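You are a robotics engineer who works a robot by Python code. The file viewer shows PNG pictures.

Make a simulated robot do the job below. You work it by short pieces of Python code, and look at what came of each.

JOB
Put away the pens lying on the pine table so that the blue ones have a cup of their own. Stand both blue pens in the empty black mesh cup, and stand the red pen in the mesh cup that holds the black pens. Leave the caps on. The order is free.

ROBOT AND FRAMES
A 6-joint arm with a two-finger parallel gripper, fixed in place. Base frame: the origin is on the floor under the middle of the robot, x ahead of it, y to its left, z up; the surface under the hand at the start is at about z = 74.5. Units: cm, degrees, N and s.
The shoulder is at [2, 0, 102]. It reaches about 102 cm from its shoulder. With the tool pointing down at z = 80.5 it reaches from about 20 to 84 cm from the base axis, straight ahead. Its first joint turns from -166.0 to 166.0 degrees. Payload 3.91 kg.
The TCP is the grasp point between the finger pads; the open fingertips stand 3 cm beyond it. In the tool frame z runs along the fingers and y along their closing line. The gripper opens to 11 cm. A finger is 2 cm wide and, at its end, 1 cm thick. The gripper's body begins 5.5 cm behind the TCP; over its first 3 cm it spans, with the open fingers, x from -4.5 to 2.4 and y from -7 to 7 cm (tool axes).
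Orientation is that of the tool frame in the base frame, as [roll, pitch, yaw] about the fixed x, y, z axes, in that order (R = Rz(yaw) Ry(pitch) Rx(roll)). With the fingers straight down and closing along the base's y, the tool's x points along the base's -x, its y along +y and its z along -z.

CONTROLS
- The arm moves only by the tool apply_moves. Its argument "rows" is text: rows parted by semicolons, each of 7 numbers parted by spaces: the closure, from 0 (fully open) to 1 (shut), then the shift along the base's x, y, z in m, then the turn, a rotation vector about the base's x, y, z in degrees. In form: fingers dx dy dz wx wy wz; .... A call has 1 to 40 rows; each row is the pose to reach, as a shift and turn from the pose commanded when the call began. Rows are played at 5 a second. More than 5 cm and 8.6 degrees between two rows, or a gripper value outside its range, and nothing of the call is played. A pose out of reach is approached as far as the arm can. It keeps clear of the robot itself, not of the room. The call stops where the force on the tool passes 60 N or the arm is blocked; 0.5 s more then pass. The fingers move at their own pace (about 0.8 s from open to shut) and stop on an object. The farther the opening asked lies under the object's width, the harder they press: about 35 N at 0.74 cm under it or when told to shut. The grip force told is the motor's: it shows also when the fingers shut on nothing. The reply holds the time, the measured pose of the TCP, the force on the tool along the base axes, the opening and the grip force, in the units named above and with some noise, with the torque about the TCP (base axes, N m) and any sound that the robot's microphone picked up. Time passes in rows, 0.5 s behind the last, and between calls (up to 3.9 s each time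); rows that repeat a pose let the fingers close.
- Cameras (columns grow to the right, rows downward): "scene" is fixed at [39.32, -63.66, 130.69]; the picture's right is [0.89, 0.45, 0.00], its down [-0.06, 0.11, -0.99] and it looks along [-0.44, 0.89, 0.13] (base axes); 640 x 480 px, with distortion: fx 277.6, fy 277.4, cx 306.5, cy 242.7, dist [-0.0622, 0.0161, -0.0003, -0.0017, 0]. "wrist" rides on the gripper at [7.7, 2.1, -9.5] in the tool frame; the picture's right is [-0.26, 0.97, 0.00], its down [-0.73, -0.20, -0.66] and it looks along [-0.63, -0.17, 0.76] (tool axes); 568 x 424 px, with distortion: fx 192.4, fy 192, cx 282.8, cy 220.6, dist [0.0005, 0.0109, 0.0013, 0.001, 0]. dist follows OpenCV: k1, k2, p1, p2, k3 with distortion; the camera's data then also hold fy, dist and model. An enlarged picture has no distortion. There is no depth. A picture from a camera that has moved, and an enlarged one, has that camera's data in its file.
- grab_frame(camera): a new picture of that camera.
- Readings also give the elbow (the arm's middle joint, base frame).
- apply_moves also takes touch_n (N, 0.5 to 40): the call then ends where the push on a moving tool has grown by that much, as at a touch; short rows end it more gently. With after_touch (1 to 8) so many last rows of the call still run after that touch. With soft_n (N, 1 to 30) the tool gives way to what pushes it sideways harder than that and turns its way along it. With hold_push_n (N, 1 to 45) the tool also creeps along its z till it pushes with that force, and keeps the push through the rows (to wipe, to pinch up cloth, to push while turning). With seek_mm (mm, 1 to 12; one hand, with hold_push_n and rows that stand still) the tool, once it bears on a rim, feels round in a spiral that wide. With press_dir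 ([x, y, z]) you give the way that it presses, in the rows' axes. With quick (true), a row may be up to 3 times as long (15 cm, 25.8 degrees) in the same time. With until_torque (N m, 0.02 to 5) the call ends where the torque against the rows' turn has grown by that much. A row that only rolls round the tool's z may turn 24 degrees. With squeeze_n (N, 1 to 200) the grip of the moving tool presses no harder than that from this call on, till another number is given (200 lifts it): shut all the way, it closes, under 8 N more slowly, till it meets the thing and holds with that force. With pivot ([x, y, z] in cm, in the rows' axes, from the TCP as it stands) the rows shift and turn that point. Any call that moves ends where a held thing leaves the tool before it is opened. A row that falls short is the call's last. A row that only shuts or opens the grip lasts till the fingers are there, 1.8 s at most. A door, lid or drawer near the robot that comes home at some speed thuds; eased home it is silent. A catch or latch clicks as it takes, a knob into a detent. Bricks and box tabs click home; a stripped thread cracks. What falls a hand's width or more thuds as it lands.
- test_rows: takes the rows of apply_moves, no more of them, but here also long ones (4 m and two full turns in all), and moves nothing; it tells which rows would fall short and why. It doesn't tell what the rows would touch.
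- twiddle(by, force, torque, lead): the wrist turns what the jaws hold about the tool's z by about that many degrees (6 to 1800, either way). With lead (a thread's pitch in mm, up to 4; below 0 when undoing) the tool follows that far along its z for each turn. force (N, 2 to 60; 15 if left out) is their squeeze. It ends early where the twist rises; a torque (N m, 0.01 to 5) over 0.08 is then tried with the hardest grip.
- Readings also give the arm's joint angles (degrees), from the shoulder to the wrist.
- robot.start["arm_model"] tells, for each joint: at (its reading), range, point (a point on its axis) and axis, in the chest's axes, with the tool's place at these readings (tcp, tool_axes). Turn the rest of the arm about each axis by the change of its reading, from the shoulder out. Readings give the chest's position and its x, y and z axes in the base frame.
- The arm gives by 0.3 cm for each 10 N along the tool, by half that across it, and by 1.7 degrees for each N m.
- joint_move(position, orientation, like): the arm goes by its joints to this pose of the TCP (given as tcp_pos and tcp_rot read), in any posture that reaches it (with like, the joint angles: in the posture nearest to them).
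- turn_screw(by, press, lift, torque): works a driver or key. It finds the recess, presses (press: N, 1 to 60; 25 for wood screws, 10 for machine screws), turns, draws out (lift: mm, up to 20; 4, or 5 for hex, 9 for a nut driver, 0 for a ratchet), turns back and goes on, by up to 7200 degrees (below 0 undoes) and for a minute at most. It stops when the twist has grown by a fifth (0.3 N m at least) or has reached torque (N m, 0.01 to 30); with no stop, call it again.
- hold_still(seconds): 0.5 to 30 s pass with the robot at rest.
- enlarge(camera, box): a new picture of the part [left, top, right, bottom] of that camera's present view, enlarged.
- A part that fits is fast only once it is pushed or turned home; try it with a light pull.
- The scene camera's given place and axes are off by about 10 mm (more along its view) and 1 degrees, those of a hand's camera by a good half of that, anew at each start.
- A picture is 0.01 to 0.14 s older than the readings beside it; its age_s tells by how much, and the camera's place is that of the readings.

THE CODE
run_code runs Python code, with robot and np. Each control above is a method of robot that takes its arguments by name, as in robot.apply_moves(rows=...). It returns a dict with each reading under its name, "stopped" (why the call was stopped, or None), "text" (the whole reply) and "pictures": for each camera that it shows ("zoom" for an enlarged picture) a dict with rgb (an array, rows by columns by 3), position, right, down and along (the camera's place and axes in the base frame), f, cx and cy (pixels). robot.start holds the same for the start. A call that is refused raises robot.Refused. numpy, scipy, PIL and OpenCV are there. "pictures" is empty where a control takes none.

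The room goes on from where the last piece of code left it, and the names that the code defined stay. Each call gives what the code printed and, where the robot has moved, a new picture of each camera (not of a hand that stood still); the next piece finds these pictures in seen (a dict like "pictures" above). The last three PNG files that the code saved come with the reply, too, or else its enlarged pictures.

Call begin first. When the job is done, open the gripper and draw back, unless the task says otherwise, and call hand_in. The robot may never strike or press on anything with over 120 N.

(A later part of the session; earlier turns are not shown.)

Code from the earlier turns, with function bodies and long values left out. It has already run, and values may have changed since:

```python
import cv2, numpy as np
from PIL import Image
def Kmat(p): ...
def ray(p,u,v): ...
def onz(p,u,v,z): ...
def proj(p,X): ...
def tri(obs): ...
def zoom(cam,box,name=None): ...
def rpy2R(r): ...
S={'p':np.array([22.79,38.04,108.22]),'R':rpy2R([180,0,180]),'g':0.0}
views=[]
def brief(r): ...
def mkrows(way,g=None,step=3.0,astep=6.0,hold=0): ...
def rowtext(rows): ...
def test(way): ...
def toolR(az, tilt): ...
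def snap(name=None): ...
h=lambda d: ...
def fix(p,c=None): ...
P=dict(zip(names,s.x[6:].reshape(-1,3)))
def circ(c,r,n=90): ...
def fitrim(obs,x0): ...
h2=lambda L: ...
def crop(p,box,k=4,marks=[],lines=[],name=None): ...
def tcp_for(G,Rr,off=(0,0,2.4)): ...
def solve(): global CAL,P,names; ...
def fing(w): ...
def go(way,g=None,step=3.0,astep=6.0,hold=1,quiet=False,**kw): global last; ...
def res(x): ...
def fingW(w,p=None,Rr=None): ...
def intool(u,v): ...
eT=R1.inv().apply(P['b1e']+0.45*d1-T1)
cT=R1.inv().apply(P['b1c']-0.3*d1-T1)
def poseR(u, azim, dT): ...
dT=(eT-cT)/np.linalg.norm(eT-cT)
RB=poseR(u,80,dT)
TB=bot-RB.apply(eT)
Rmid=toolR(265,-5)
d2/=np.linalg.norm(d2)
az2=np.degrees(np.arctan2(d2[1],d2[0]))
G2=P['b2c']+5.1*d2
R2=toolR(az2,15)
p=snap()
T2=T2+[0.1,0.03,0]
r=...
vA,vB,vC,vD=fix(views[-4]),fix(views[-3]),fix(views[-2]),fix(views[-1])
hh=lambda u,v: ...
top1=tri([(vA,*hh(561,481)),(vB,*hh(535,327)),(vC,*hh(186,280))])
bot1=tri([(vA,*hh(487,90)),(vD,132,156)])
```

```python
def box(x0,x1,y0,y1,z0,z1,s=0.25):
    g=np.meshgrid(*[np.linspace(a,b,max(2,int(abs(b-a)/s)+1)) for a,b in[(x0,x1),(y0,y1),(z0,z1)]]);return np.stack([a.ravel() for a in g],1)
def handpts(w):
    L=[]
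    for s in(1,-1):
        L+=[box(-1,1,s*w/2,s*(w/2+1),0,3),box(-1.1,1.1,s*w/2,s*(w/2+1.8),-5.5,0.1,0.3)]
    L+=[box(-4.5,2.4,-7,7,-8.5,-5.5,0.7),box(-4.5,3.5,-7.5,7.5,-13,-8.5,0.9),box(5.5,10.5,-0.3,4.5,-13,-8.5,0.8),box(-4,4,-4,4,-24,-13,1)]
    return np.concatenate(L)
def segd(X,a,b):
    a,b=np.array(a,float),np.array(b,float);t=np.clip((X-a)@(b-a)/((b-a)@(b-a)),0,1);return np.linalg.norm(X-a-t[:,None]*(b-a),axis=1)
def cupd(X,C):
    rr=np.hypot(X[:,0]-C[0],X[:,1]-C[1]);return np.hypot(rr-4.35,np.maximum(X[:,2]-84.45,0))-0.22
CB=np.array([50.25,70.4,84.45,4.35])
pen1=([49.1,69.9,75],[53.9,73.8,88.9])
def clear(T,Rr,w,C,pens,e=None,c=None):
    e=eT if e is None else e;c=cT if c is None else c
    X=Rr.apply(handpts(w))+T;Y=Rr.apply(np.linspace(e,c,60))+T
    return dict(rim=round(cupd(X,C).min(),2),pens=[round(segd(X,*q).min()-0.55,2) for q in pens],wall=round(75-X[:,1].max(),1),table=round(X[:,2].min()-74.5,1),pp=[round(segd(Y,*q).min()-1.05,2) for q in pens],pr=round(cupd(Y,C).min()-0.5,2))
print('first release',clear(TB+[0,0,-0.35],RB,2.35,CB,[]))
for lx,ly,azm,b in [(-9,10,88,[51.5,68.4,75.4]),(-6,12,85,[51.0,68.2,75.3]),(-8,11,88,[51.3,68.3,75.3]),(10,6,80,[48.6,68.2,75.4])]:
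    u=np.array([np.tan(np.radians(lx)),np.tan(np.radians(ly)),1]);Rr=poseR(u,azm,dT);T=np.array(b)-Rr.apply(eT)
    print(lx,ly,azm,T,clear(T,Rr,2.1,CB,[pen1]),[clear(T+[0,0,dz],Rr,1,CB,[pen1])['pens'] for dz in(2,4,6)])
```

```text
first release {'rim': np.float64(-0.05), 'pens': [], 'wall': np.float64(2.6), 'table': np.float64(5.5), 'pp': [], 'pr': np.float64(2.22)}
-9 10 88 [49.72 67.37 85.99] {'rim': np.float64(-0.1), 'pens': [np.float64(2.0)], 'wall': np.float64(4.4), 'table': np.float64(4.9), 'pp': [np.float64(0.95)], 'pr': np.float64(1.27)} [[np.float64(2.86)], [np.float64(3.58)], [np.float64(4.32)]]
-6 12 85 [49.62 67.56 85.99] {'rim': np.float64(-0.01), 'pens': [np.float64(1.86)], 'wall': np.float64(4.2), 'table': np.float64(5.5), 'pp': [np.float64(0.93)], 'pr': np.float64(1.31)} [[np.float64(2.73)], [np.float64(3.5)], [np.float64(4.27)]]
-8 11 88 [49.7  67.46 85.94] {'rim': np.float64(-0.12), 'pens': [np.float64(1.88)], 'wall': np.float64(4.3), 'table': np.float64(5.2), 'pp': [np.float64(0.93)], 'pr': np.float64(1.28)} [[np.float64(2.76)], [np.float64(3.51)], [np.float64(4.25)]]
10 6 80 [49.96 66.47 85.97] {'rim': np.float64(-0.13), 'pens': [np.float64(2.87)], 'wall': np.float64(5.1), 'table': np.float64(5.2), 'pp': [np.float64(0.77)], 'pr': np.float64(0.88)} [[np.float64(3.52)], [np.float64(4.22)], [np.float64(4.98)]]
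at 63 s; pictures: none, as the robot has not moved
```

```python
u=np.array([np.tan(np.radians(-7)),np.tan(np.radians(12)),1]);RB2=poseR(u,85,dT);TB2=np.array([51.2,68.4,75.85])-RB2.apply(eT)
print(TB2,clear(TB2,RB2,2.1,CB,[pen1]))
way=[(S['p']+[0,-3,17],R2),([44,55,101],Rmid),(TB2+[-1,-8,13],RB2),(TB2+[0,0,13],RB2),(TB2,RB2)]
test(way)
go(way[:1],step=2.5,quiet=True)
go(way[1:2],astep=5,quiet=True)
go(way[2:3],astep=4,hold=2)
p=snap()
crop(fix(p),(150,0,380,170),4,lines=[circ(CB[:3],CB[3]),np.array(pen1)],marks=[S['p']+RB2.apply(eT)],name='a.png')
go([(TB2+[0,0,13],RB2),(TB2+[0,0,10.2],RB2)],step=1.5,hold=2)
p=snap()
crop(fix(p),(150,0,380,170),4,lines=[circ(CB[:3],CB[3]),np.array(pen1)],marks=[S['p']+RB2.apply(eT)],name='b.png')
z=zoom('scene',[435,345,505,425],'c.png')
```

```text
[49.64 67.76 86.51] {'rim': np.float64(0.43), 'pens': [np.float64(1.88)], 'wall': np.float64(4.0), 'table': np.float64(5.9), 'pp': [np.float64(0.88)], 'pr': np.float64(1.42)}
every row is in reach
t 72.0 pos [48.6, 59.88, 99.44] rot [-163.1, 62.2, -79.9] F [-0.4, -0.8, -0.2] T [0.01, -0.01, 0.03] w 0.94 gf 21.7 J [-43.6, 46.8, 0.0, 76.3, 91.4, 33.0, -119.3] stopped: None
t 74.1 pos [49.44, 67.88, 96.73] rot [-163.2, 62.2, -79.9] F [-0.6, -0.4, 0.0] T [-0.01, 0.04, -0.03] w 0.94 gf 21.5 J [-48.0, 56.3, 0.0, 62.5, 86.4, 29.3, -110.9] stopped: None
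at 74 s; pictures: scene, wrist, a.png, b.png, c.png
```

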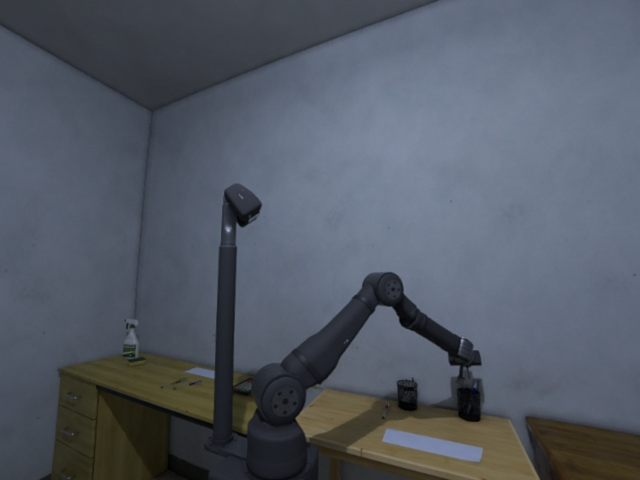

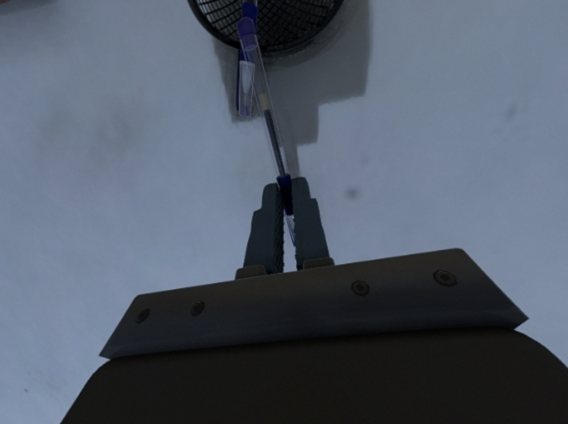

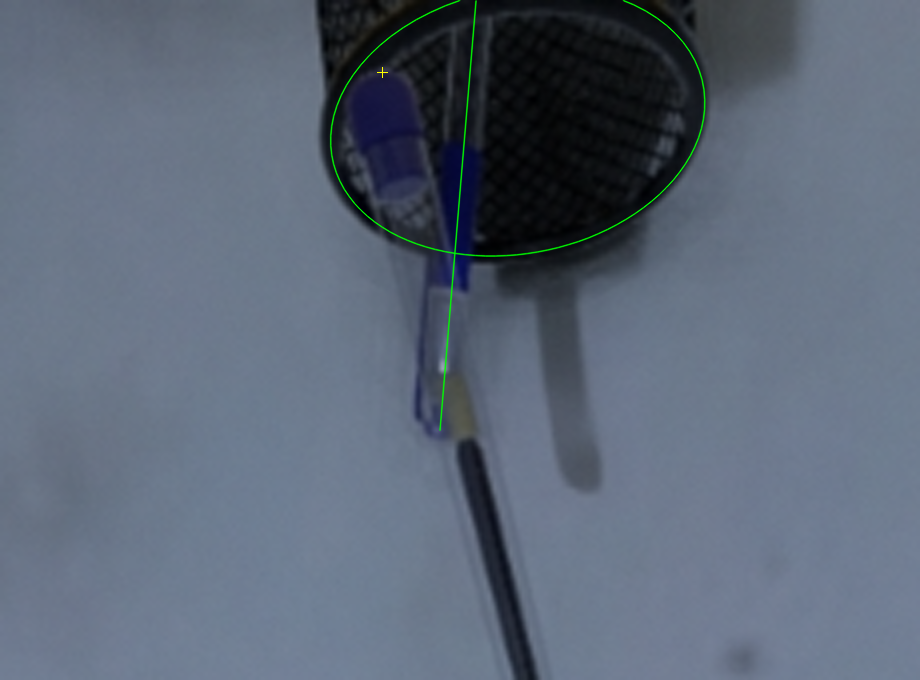

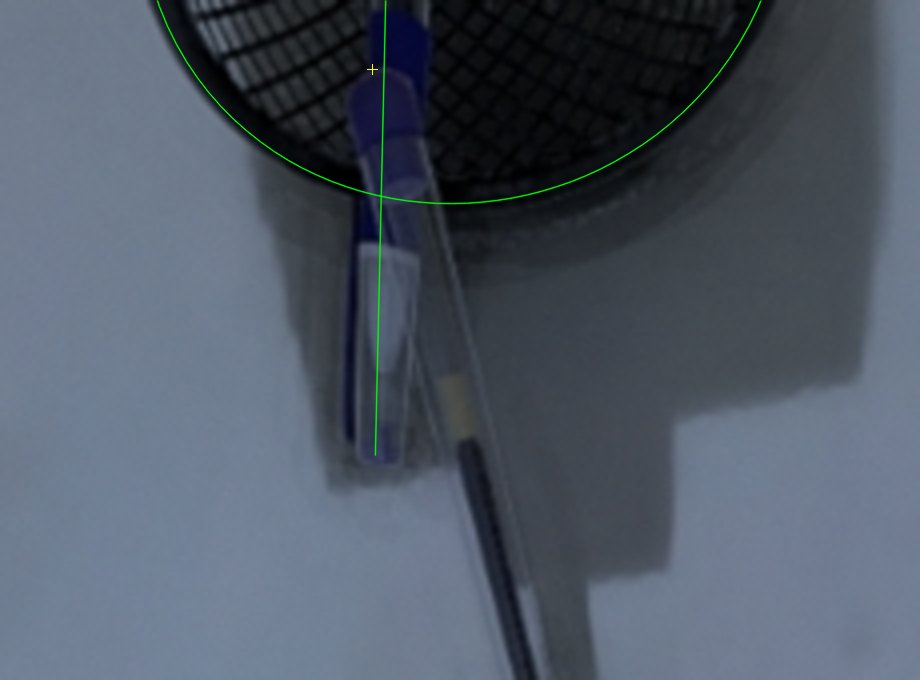

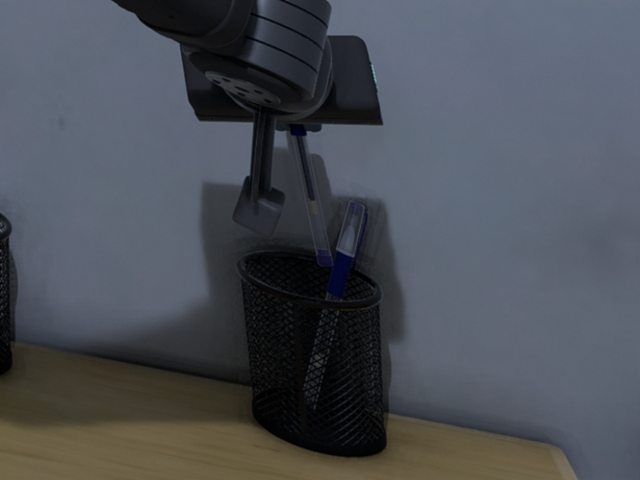

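```python
r=go([(TB2,RB2)],step=0.5,hold=2,touch_n=3)
p=snap('b.png')
z=zoom('scene',[435,360,505,425],'c.png')
```

```text
t 78.9 pos [49.66, 67.79, 86.45] rot [-163.1, 62.2, -79.9] F [0.0, -0.2, 0.1] T [0.0, 0.0, 0.02] w 0.94 gf 21.8 J [-47.9, 65.3, 0.0, 62.1, 101.4, 30.0, -128.1] stopped: None
at 79 s; pictures: scene, wrist, b.png, c.png
```

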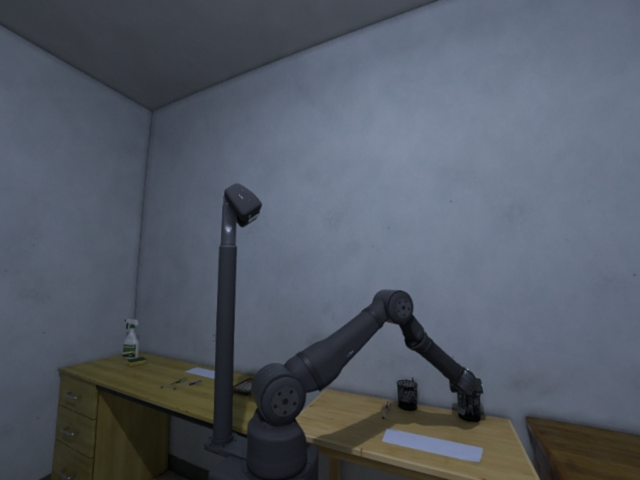

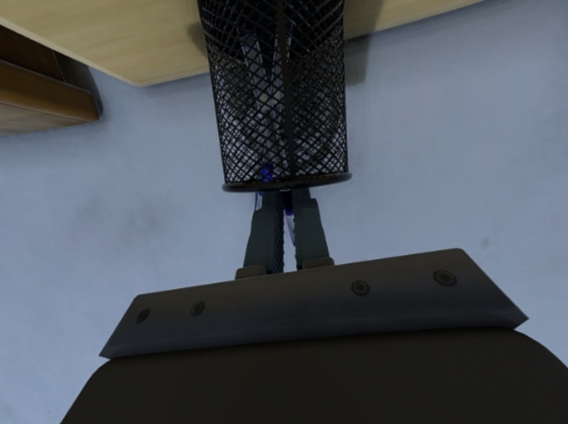

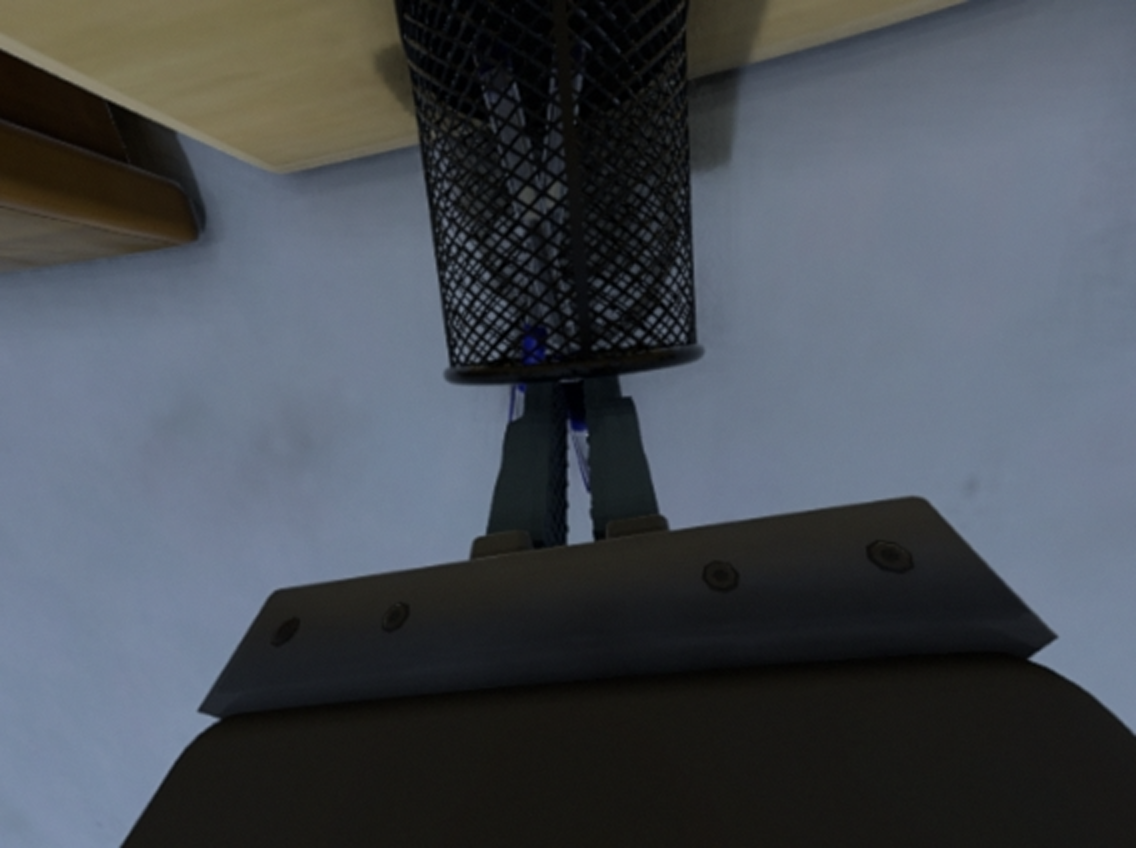

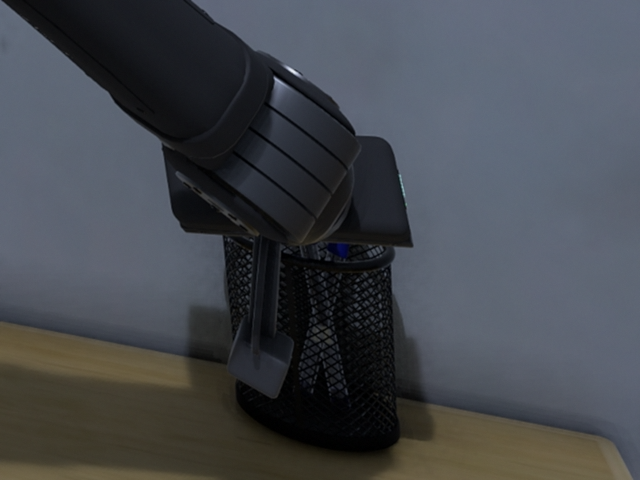

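```python
r=go([(TB2+[0,0,-0.15],RB2)],step=0.2,hold=1,touch_n=2.5,quiet=True)
r=go([(S['p'],RB2)],g=0.81,hold=4)
r=go([(S['p']+RB2.apply([0,0,-3])+[0,0,0.7],RB2),(S['p']+RB2.apply([0,0,-8])+[0,0,4],RB2)],step=1,hold=1)
p=snap('b.png')
go([(TB2+[-1,-10,14],RB2),([40,55,102],Rmid)],astep=5)
z=zoom('scene',[435,360,505,425],'c.png')
```

```text
t 81.1 pos [49.53, 67.7, 86.35] rot [-163.2, 62.2, -79.9] F [0.6, 0.8, -0.2] T [0.01, 0.03, 0.02] w 2.11 gf 0.2 J [-48.0, 65.2, 0.0, 62.3, 101.7, 30.0, -128.5] stopped: None
t 84.0 pos [48.58, 60.72, 94.06] rot [-163.1, 62.2, -79.9] F [-1.0, 0.0, -0.6] T [-0.01, -0.01, -0.03] w 2.11 gf 0.1 J [-44.3, 52.3, 0.0, 75.7, 99.3, 33.0, -128.3] stopped: None
t 87.5 pos [39.9, 54.93, 102.13] rot [179.7, 5.0, -95.3] F [0.2, -0.8, -0.4] T [-0.04, 0.01, -0.01] w 2.11 gf 0.0 J [-54.6, 43.8, 0.0, 59.1, 2.8, 73.0, -31.0] stopped: None
at 88 s; pictures: scene, wrist, b.png, c.png
```

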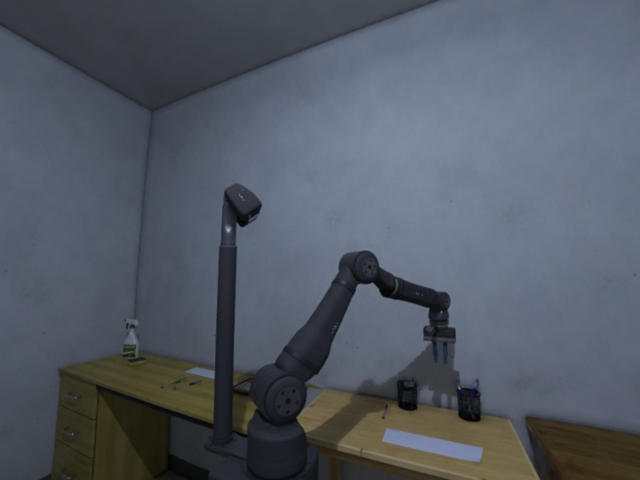

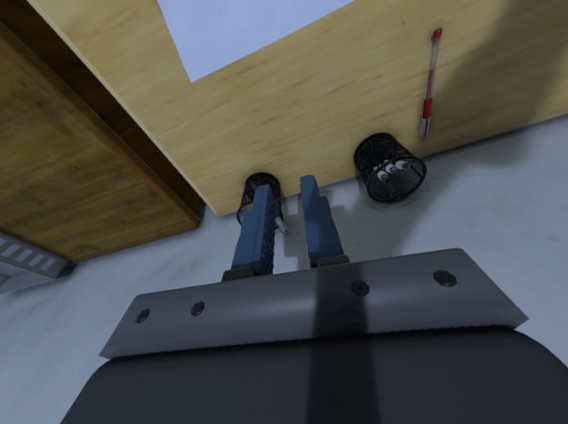

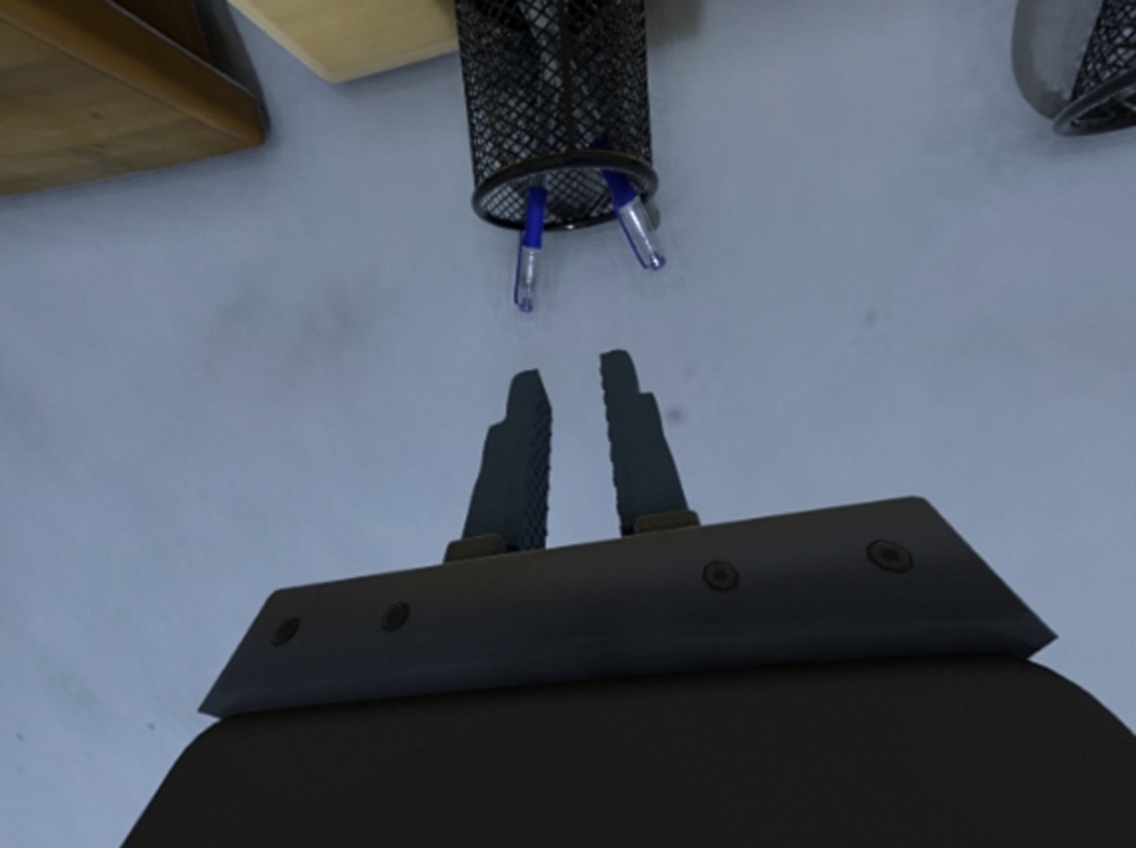

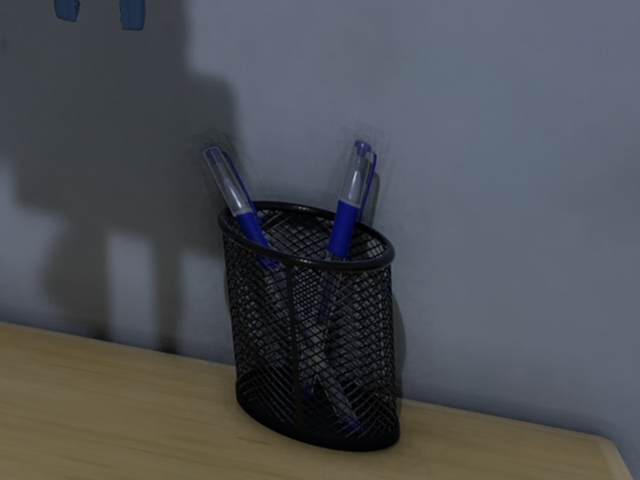

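```python
go([([31,64,97],toolR(185,22))],g=0.3,hold=2)
pA=snap()
uv=proj(fix(pA),[25.8,70.5,82])[0];print(uv)
zA=zoom('wrist',[int(uv[0]-75),max(0,int(uv[1]-65)),int(uv[0]+75),max(0,int(uv[1]-65))+120],'a.png')
go([([25,64,96],toolR(270,-25))],hold=2)
pB=snap()
uv=proj(fix(pB),[25.8,69.5,82])[0];print(uv)
zB=zoom('wrist',[int(uv[0]-75),max(0,int(uv[1]-65)),int(uv[0]+75),max(0,int(uv[1]-65))+120],'b.png')
print({a:b for a,b in zB.items() if a!='rgb'})
```

```text
t 90.8 pos [30.88, 64.05, 96.93] rot [180.0, -21.9, -175.1] F [0.2, 0.4, 1.1] T [0.01, -0.02, -0.02] w 7.69 gf 0.0 J [-60.5, 61.0, 0.0, 37.8, 18.1, 93.7, 54.8] stopped: None
[342.78 131.04]
t 94.7 pos [24.82, 63.88, 95.94] rot [179.8, 25.1, -90.3] F [-0.6, -0.2, -0.3] T [-0.01, 0.05, 0.02] w 7.69 gf 0.0 J [-67.4, 41.5, 0.0, 75.5, 14.6, 40.7, -31.6] stopped: None
[278.47 130.04]
{'position': array([ 22.98,  53.06, 101.38]), 'right': array([-0.96,  0.24,  0.11]), 'down': array([0.2 , 0.38, 0.9 ]), 'along': array([ 0.17,  0.89, -0.42]), 'f': 675.5, 'cx': 301.1, 'cy': 546.4, 'age_s': 0.106}
at 95 s; pictures: scene, wrist, a.png, b.png
```

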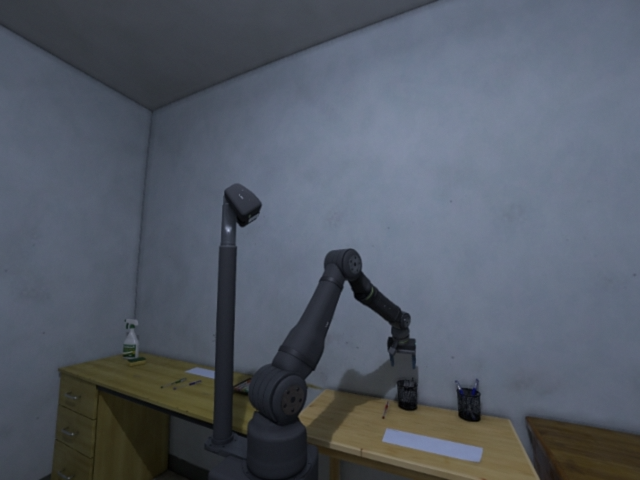

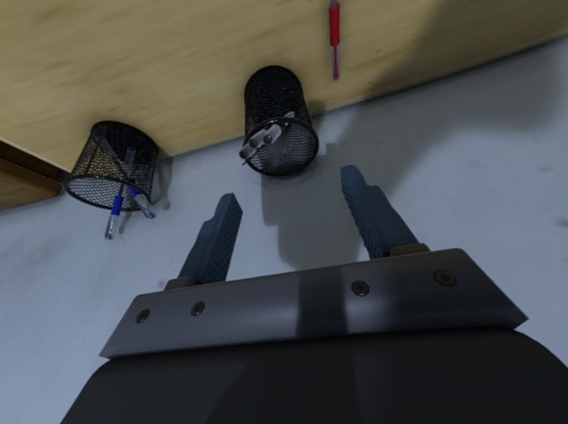

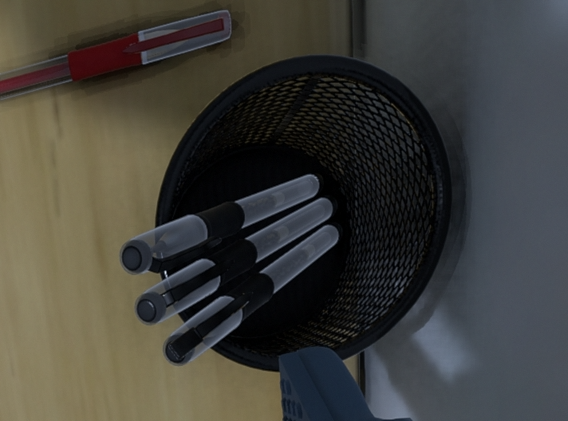

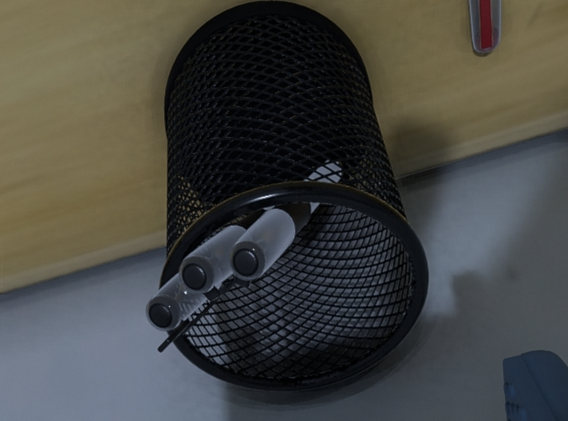

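```python
fA,fB=fix(zA),fix(zB)
tops=[tri([(fA,*a),(fB,*b)]) for a,b in [((132,257),(245,262)),((146,309),(194,276)),((175,352),(160,314))]]
bots=[onz(fA,*a,75.3) for a in [(314,185),(327,207),(332,234)]]
print(tops,bots)
CA,e=fitrim([(fA,[(330,63),(400,100),(443,180),(425,270),(370,335),(255,360),(165,205),(200,120),(260,76)]),(fB,[(300,190),(380,212),(421,275),(390,345),(290,384),(205,360),(168,290),(215,215)])],[25.8,70.5,84.4,4.35]);print(CA,e)
print('red grip',onz(fA,71,66,75.05),onz(fA,140,50,75.05),'cap tip',onz(fA,230,23,75.05),onz(fB,485,52,75.05))
im=zA['rgb'].astype(float);Image.fromarray(cv2.resize((255*(im/255)**0.55).astype(np.uint8),None,fx=1.7,fy=1.7)).save('a.png')
```

```text
[(array([26.25, 65.15, 87.96]), [0.03, 0.03]), (array([27.66, 65.37, 87.7 ]), [0.02, 0.02]), (array([28.93, 66.06, 87.93]), [0.0, 0.0])] [array([23.92, 72.94, 75.3 ]), array([24.86, 73.45, 75.3 ]), array([25.96, 73.62, 75.3 ])]
[25.91 70.32 84.6   4.22] 0.04983359570181786
red grip [17.75 63.36 75.05] [17.71 66.27 75.05] cap tip [17.45 69.95 75.05] [17.64 70.31 75.05]
at 95 s; pictures: a.png
```

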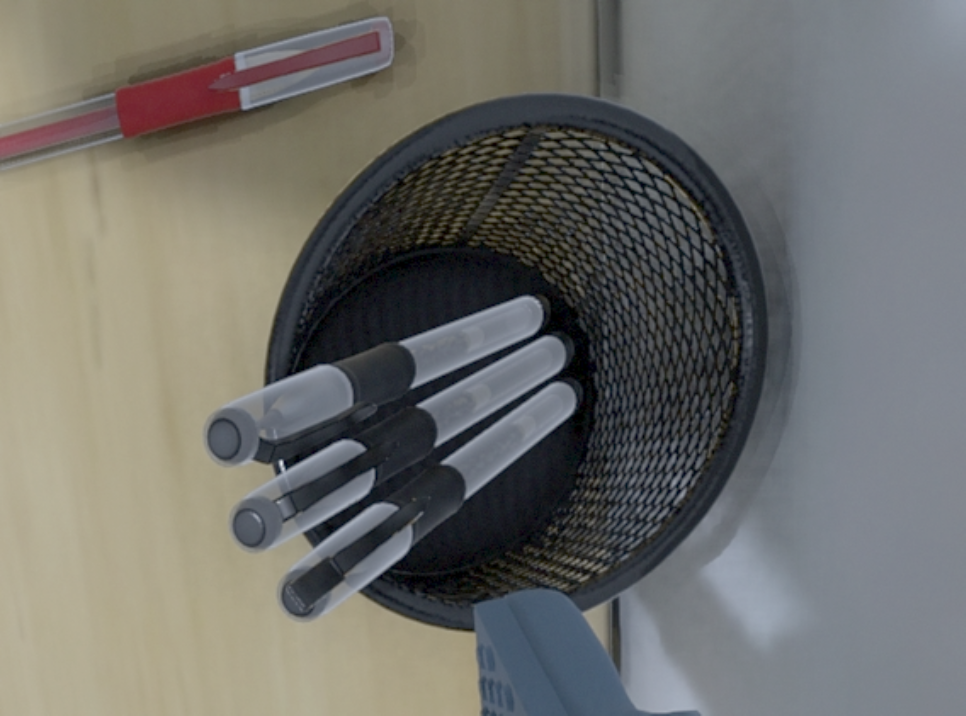

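```python
CA=np.array([25.87,70.38,84.45,4.35])
blk=[(b,t[0]+0.3*(t[0]-b)/np.linalg.norm(t[0]-b)) for b,t in zip(bots,tops)]
rc,re=np.array([17.5,70.0,75.05]),np.array([18.14,55.5,75.0])
d3=re-rc;d3[2]=0;d3/=np.linalg.norm(d3);az3=np.degrees(np.arctan2(d3[1],d3[0]))%360
G3=rc+8.7*d3;R3=toolR(az3,-17);T3=tcp_for(G3,R3,(0,0,2.7));T3[2]=77.82;print(az3,G3,T3)
for dz in (0,2,5,10,15):print(clear(T3+[0,0,dz],R3,2.6,CA,blk))
go([(T3+[0,-1,17],R3)],g=0.75,quiet=True)
go([(T3+[0,-1,8],R3),(T3+[0,0,2],R3)],step=1.5,hold=2)
p=snap()
crop(fix(p),(200,60,380,270),4,lines=fingW(2.75,T3,R3)+[np.array([rc,re])],name='b.png')
z=zoom('scene',[355,365,435,430],'c.png')
```

```text
272.52727683913406 [17.88 61.31 75.05] [17.92 60.52 77.82]
{'rim': np.float64(2.37), 'pens': [np.float64(2.14), np.float64(3.0), np.float64(4.42)], 'wall': np.float64(11.5), 'table': np.float64(0.2), 'pp': [np.float64(7.36), np.float64(8.48), np.float64(9.64)], 'pr': np.float64(4.22)}
{'rim': np.float64(3.02), 'pens': [np.float64(1.9), np.float64(3.03), np.float64(4.46)], 'wall': np.float64(11.5), 'table': np.float64(2.2), 'pp': [np.float64(7.08), np.float64(8.26), np.float64(9.49)], 'pr': np.float64(4.22)}
{'rim': np.float64(5.21), 'pens': [np.float64(1.86), np.float64(3.12), np.float64(4.43)], 'wall': np.float64(11.5), 'table': np.float64(5.2), 'pp': [np.float64(6.92), np.float64(8.19), np.float64(9.47)], 'pr': np.float64(4.22)}
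{'rim': np.float64(5.27), 'pens': [np.float64(5.69), np.float64(6.72), np.float64(7.32)], 'wall': np.float64(11.5), 'table': np.float64(10.2), 'pp': [np.float64(7.31), np.float64(8.7), np.float64(9.98)], 'pr': np.float64(5.32)}
{'rim': np.float64(7.72), 'pens': [np.float64(6.41), np.float64(7.84), np.float64(9.18)], 'wall': np.float64(11.5), 'table': np.float64(15.2), 'pp': [np.float64(8.1), np.float64(9.55), np.float64(10.84)], 'pr': np.float64(8.57)}
t 98.8 pos [17.82, 60.57, 79.83] rot [179.8, 16.9, -87.4] F [-0.3, 0.4, -0.1] T [0.01, 0.0, -0.03] w 2.69 gf 0.0 J [-73.5, 52.0, 0.0, 84.0, 11.8, 28.4, -28.7] stopped: None
at 99 s; pictures: scene, wrist, b.png, c.png
```

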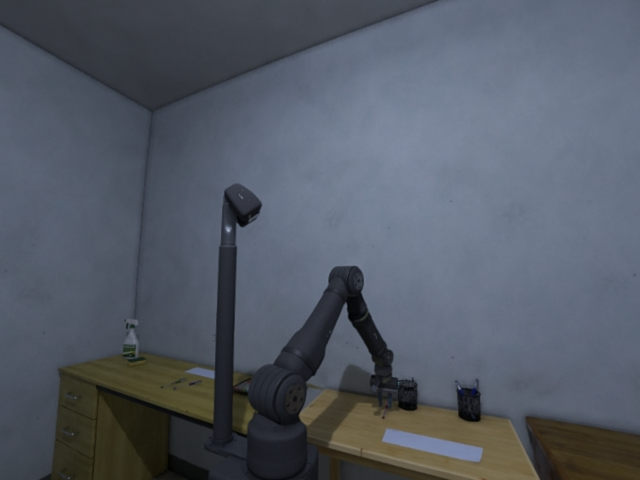

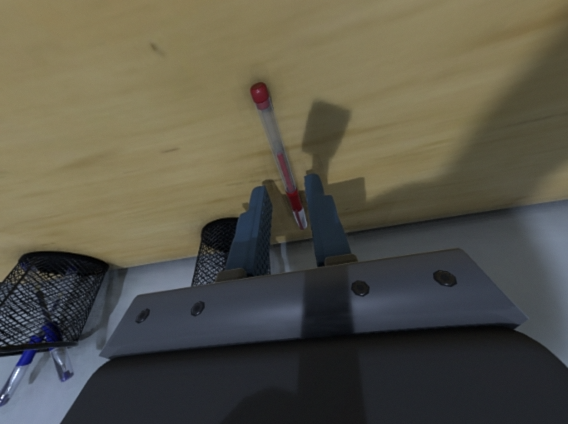

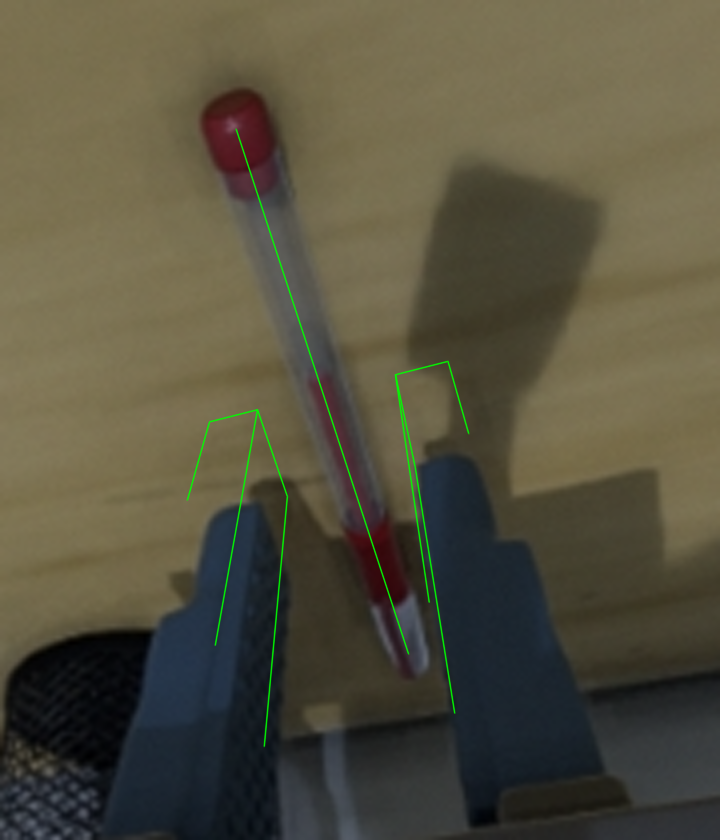

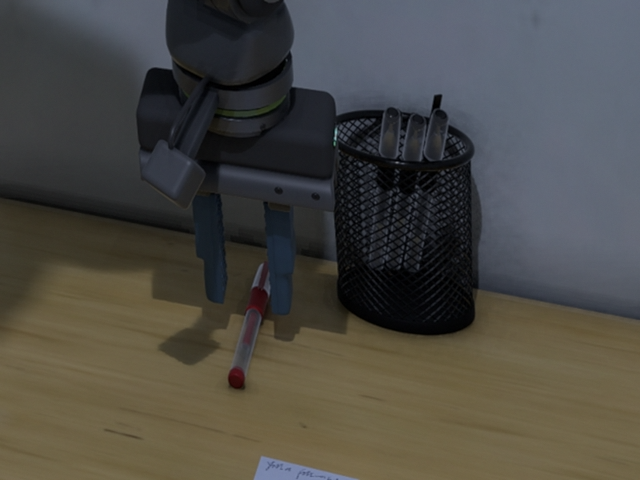

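```python
T3=T3+[0.05,0,0]
r=go([(T3+[0,0,1.2],R3),(T3,R3)],step=0.25,touch_n=4,hold=1)
if not r['stopped']:
    r=go([(T3,R3)],g=1.0,hold=5,squeeze_n=15)
    r=go([(T3+[0,-0.5,3],R3),(T3+[0,-7,5],R3)],step=1,hold=1)
    z=zoom('scene',[355,375,435,440],'c.png')
```

```text
t 101.0 pos [17.84, 60.54, 77.68] rot [179.8, 16.9, -87.4] F [0.1, 0.3, 0.0] T [-0.01, 0.0, 0.04] w 2.69 gf 0.0 J [-73.5, 54.1, 0.0, 83.7, 12.6, 26.7, -29.6] stopped: None
t 103.4 pos [17.84, 60.53, 77.67] rot [179.8, 16.9, -87.4] F [-0.2, -0.5, -0.6] T [0.01, -0.03, 0.01] w 0.77 gf 24.5 J [-73.5, 54.1, 0.0, 83.7, 12.6, 26.6, -29.6] stopped: None
t 106.0 pos [17.91, 53.45, 82.64] rot [179.8, 17.1, -87.4] F [0.3, -0.2, 0.1] T [-0.02, -0.02, -0.01] w 0.76 gf 24.9 J [-71.1, 43.1, 0.0, 96.5, 14.9, 25.3, -34.1] stopped: None
at 106 s; pictures: scene, wrist, c.png
```

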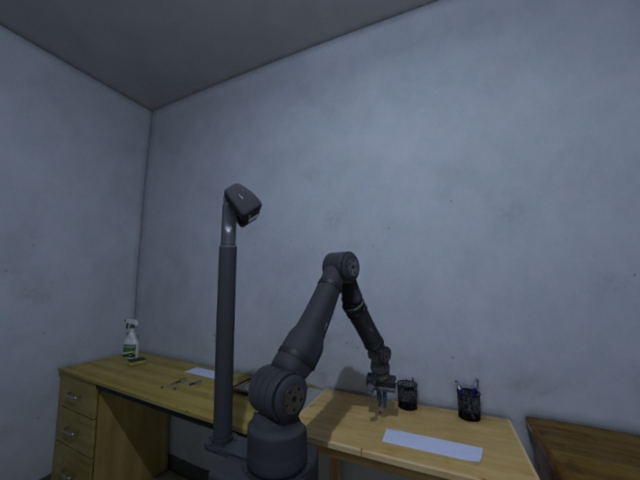

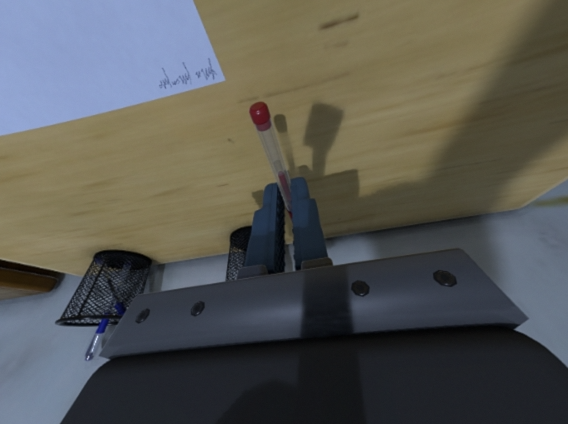

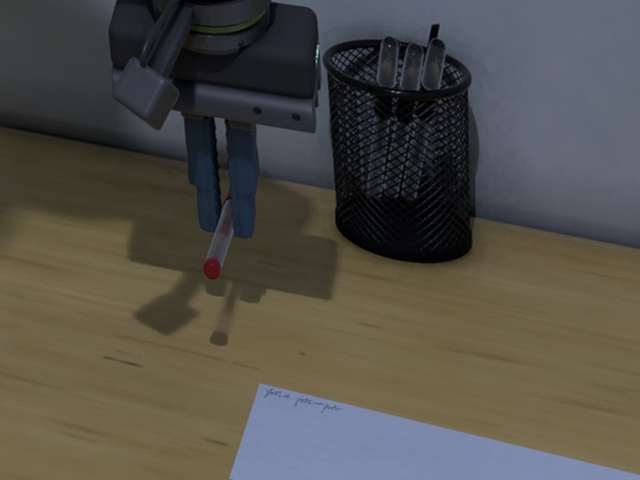

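```python
R4=toolR(358,-17);G4=np.array([43,54.3,75.05]);T4=tcp_for(G4,R4,(0,0,2.7));T4[2]=77.82
way=[(T3+[4,-9,9],R3),(T4+[0,0,9],R4),(T4+[0,0,1],R4)]
test(way)
go(way,step=2,astep=5,hold=2)
z=zoom('scene',[410,385,490,450],'a.png')
r=go([(T4+[0,0,-0.05],R4)],step=0.15,touch_n=2.5,hold=1)
```

```text
every row is in reach
t 111.5 pos [43.7, 54.42, 78.78] rot [-179.9, 17.1, -1.9] F [-0.1, -0.8, -0.4] T [-0.01, 0.01, -0.02] w 0.76 gf 24.4 J [-48.6, 69.2, 0.0, 48.6, 13.7, 73.6, -134.6] stopped: None
t 113.3 pos [43.65, 54.19, 77.85] rot [-179.9, 17.1, -1.9] F [0.5, 0.6, 1.4] T [0.01, 0.06, 0.02] w 0.76 gf 24.3 J [-48.6, 70.0, 0.0, 48.7, 13.7, 72.8, -134.8] stopped: None
at 113 s; pictures: scene, wrist, a.png
```

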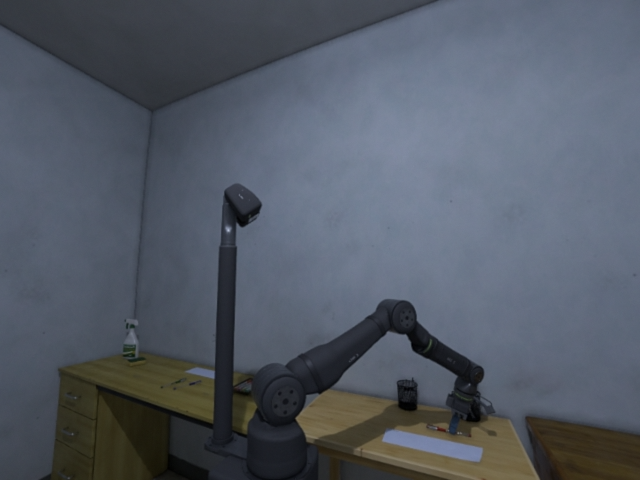

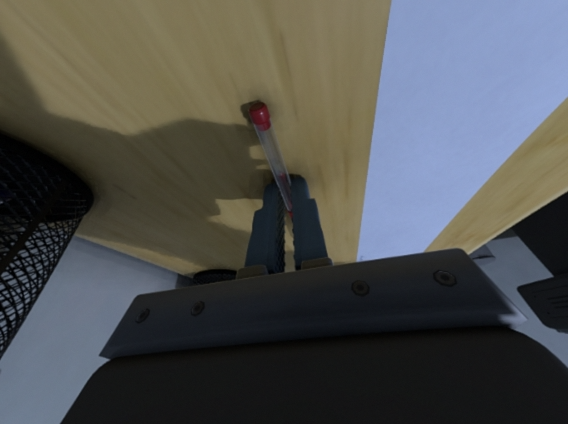

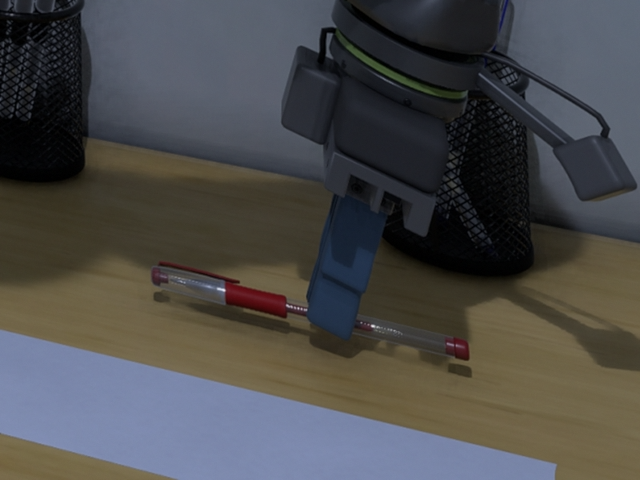

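```python
go([(S['p']+[0,0,-0.07],R4)],hold=0,quiet=True)
go([(S['p'],R4)],g=0.72,hold=4)
go([(S['p']+[0,0,6],R4)],step=1.2,quiet=True)
R5=toolR(358,30)
go([(tcp_for([39,54.4,80],R5),R5)],astep=5,hold=2)
p=snap()
crop(fix(p),(200,30,380,270),4,name='b.png')
z=zoom('scene',[410,385,490,450],'a.png')
t=np.radians(30);dT5=np.array([np.cos(t),0,np.sin(t)]);g5=np.array([0,0,2.95])
e5=g5+10.0*dT5;c5=g5-5.0*dT5
for lx,ly,azm,b in [(0,8,90,[23.4,69.2,76.2]),(0,8,75,[23.4,69.2,76.2]),(0,10,65,[23.4,69.2,76.0]),(2,12,70,[23.4,69.0,76.0]),(3,14,75,[23.4,69.0,75.8]),(0,12,80,[23.5,69.0,76.0]),(2,12,60,[23.4,69.0,76.0])]:
    u=np.array([np.tan(np.radians(lx)),np.tan(np.radians(ly)),1]);Rr=poseR(u,azm,dT5);T=np.array(b)-Rr.apply(e5)
    c=clear(T,Rr,2.0,CA,blk,e5,c5)
    print(lx,ly,azm,T+Rr.apply(g5),{k:np.round(v,2).tolist() for k,v in c.items()})
```

```text
t 115.2 pos [43.76, 54.21, 77.72] rot [-179.9, 17.1, -2.0] F [0.1, 0.1, -0.3] T [0.03, 0.0, -0.01] w 3.07 gf 0.0 J [-48.5, 70.1, 0.0, 48.7, 13.8, 72.7, -134.9] stopped: None
t 119.0 pos [37.78, 54.55, 82.1] rot [-179.9, -30.0, -2.1] F [-0.1, 0.2, 0.5] T [-0.02, -0.01, 0.03] w 3.07 gf 0.2 J [-65.1, 54.8, 0.0, 76.9, -41.7, 43.8, -83.1] stopped: None
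0 8 90 [23.4  70.59 86.1 ] {'rim': 0.62, 'pens': [0.15, 1.14, 1.97], 'wall': 3.8, 'table': 10.4, 'pp': [0.37, 1.55, 2.77], 'pr': 0.89}
0 8 75 [23.4  70.59 86.1 ] {'rim': 0.55, 'pens': [0.75, 1.75, 2.75], 'wall': 3.3, 'table': 10.1, 'pp': [0.37, 1.55, 2.77], 'pr': 0.89}
0 10 65 [23.4  70.94 85.85] {'rim': 0.24, 'pens': [1.22, 2.22, 2.86], 'wall': 2.6, 'table': 10.1, 'pp': [0.33, 1.51, 2.72], 'pr': 0.89}
2 12 70 [23.74 71.08 85.78] {'rim': 0.26, 'pens': [0.99, 1.82, 2.55], 'wall': 2.6, 'table': 10.4, 'pp': [0.21, 1.38, 2.59], 'pr': 0.8}
3 14 75 [23.91 71.42 85.49] {'rim': 0.11, 'pens': [0.93, 1.59, 2.25], 'wall': 2.4, 'table': 10.2, 'pp': [0.1, 1.26, 2.46], 'pr': 0.8}
0 12 80 [23.5  71.08 85.78] {'rim': 0.27, 'pens': [0.85, 1.69, 2.43], 'wall': 2.9, 'table': 10.4, 'pp': [0.25, 1.42, 2.64], 'pr': 0.89}
2 12 60 [23.74 71.08 85.78] {'rim': 0.18, 'pens': [1.28, 2.07, 2.67], 'wall': 2.3, 'table': 10.3, 'pp': [0.21, 1.38, 2.59], 'pr': 0.8}
at 119 s; pictures: scene, wrist, b.png, a.png
```

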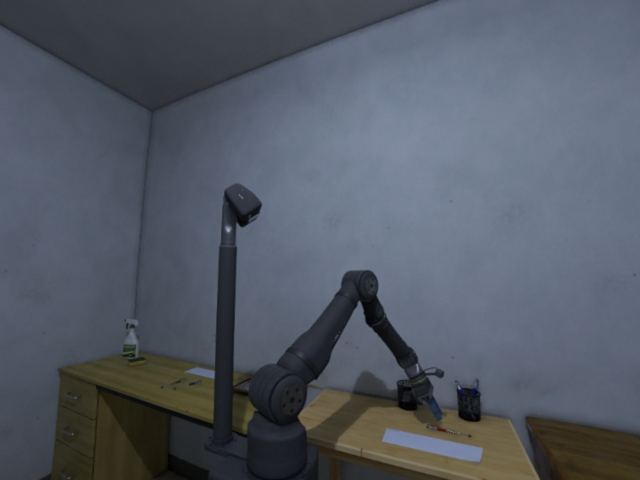

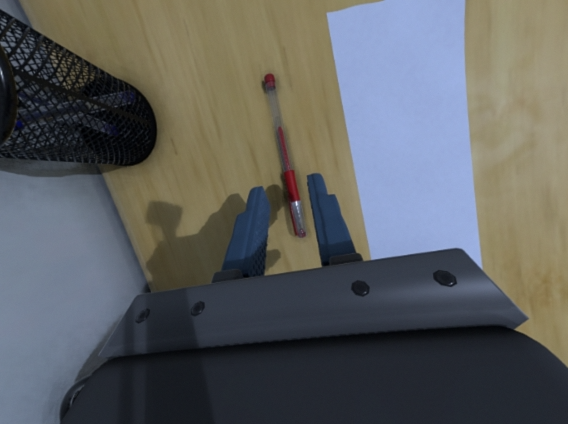

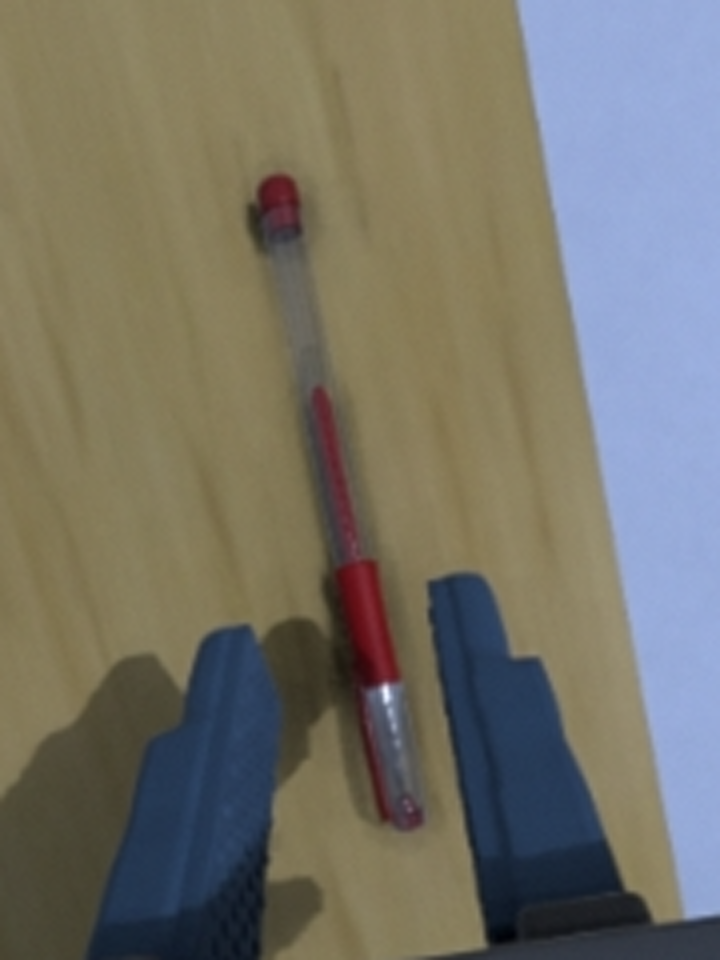

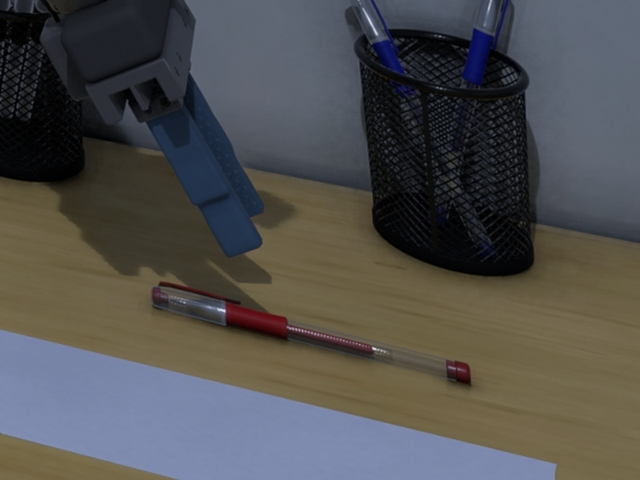

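```python
q=fix(p);cz=lambda u,v:((u+.5)/4-.5+200,(v+.5)/4-.5+30)
e_,c_,ga,gb=[onz(q,*cz(*a),75.05) for a in[(278,174),(409,828),(356,564),(382,684)]];print(e_,c_,ga,gb,np.linalg.norm(e_-c_))
d5=(e_-c_)/np.linalg.norm(e_-c_);az5=np.degrees(np.arctan2(d5[1],d5[0]));R5=toolR(az5,30)
corner=gb+1.25*d5;corner[2]=74.5
T5=corner-R5.apply([-1,0,3]);print(az5,T5,{k:np.round(v,2).tolist() for k,v in clear(T5,R5,2.4,CA,blk).items()})
go([(T5+[0,0,2],R5)],g=0.78,step=1,hold=2)
p=snap()
crop(fix(p),(200,30,380,270),4,lines=fingW(2.4,T5,R5)+[np.array([c_,e_])],name='b.png')
r=go([(T5+[0,0,0.7],R5)],step=0.3,touch_n=3,hold=0)
r=go([(T5+[0,0,-0.15],R5)],step=0.1,touch_n=2,hold=1)
z=zoom('scene',[415,400,475,445],'a.png')
```

```text
[49.38 54.08 75.05] [34.26 54.76 75.05] [40.91 54.46 75.05] [37.98 54.55 75.05] 15.135402185768765
-2.564567042835494 [38.59 54.52 77.6 ] {'rim': 4.17, 'pens': [3.18, 2.6, 3.11], 'wall': 12.5, 'table': 0.0, 'pp': [17.89, 17.43, 17.42], 'pr': 12.98}
t 120.1 pos [38.52, 54.45, 79.53] rot [-179.9, -30.0, -2.7] F [-0.5, 0.3, 0.7] T [0.03, 0.02, 0.0] w 2.4 gf 0.1 J [-64.4, 57.7, 0.0, 75.6, -42.8, 42.6, -81.7] stopped: None
t 121.6 pos [38.55, 54.47, 78.25] rot [-179.9, -30.0, -2.7] F [0.0, 0.5, 0.2] T [0.0, 0.02, 0.01] w 2.4 gf 0.0 J [-64.5, 59.0, 0.0, 75.5, -43.7, 41.7, -80.5] stopped: None
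t 124.1 pos [38.61, 54.44, 77.62] rot [-179.9, -30.0, -2.7] F [-0.2, 0.7, 0.2] T [-0.01, 0.0, -0.02] w 2.4 gf 0.1 J [-64.4, 59.7, 0.0, 75.3, -44.1, 41.3, -79.9] stopped: stopped in row 10: the force on the tool changed by as much as was asked; the commanded pose now lies on the row's line, as far along as the tool got
at 124 s; pictures: scene, wrist, b.png, a.png
```

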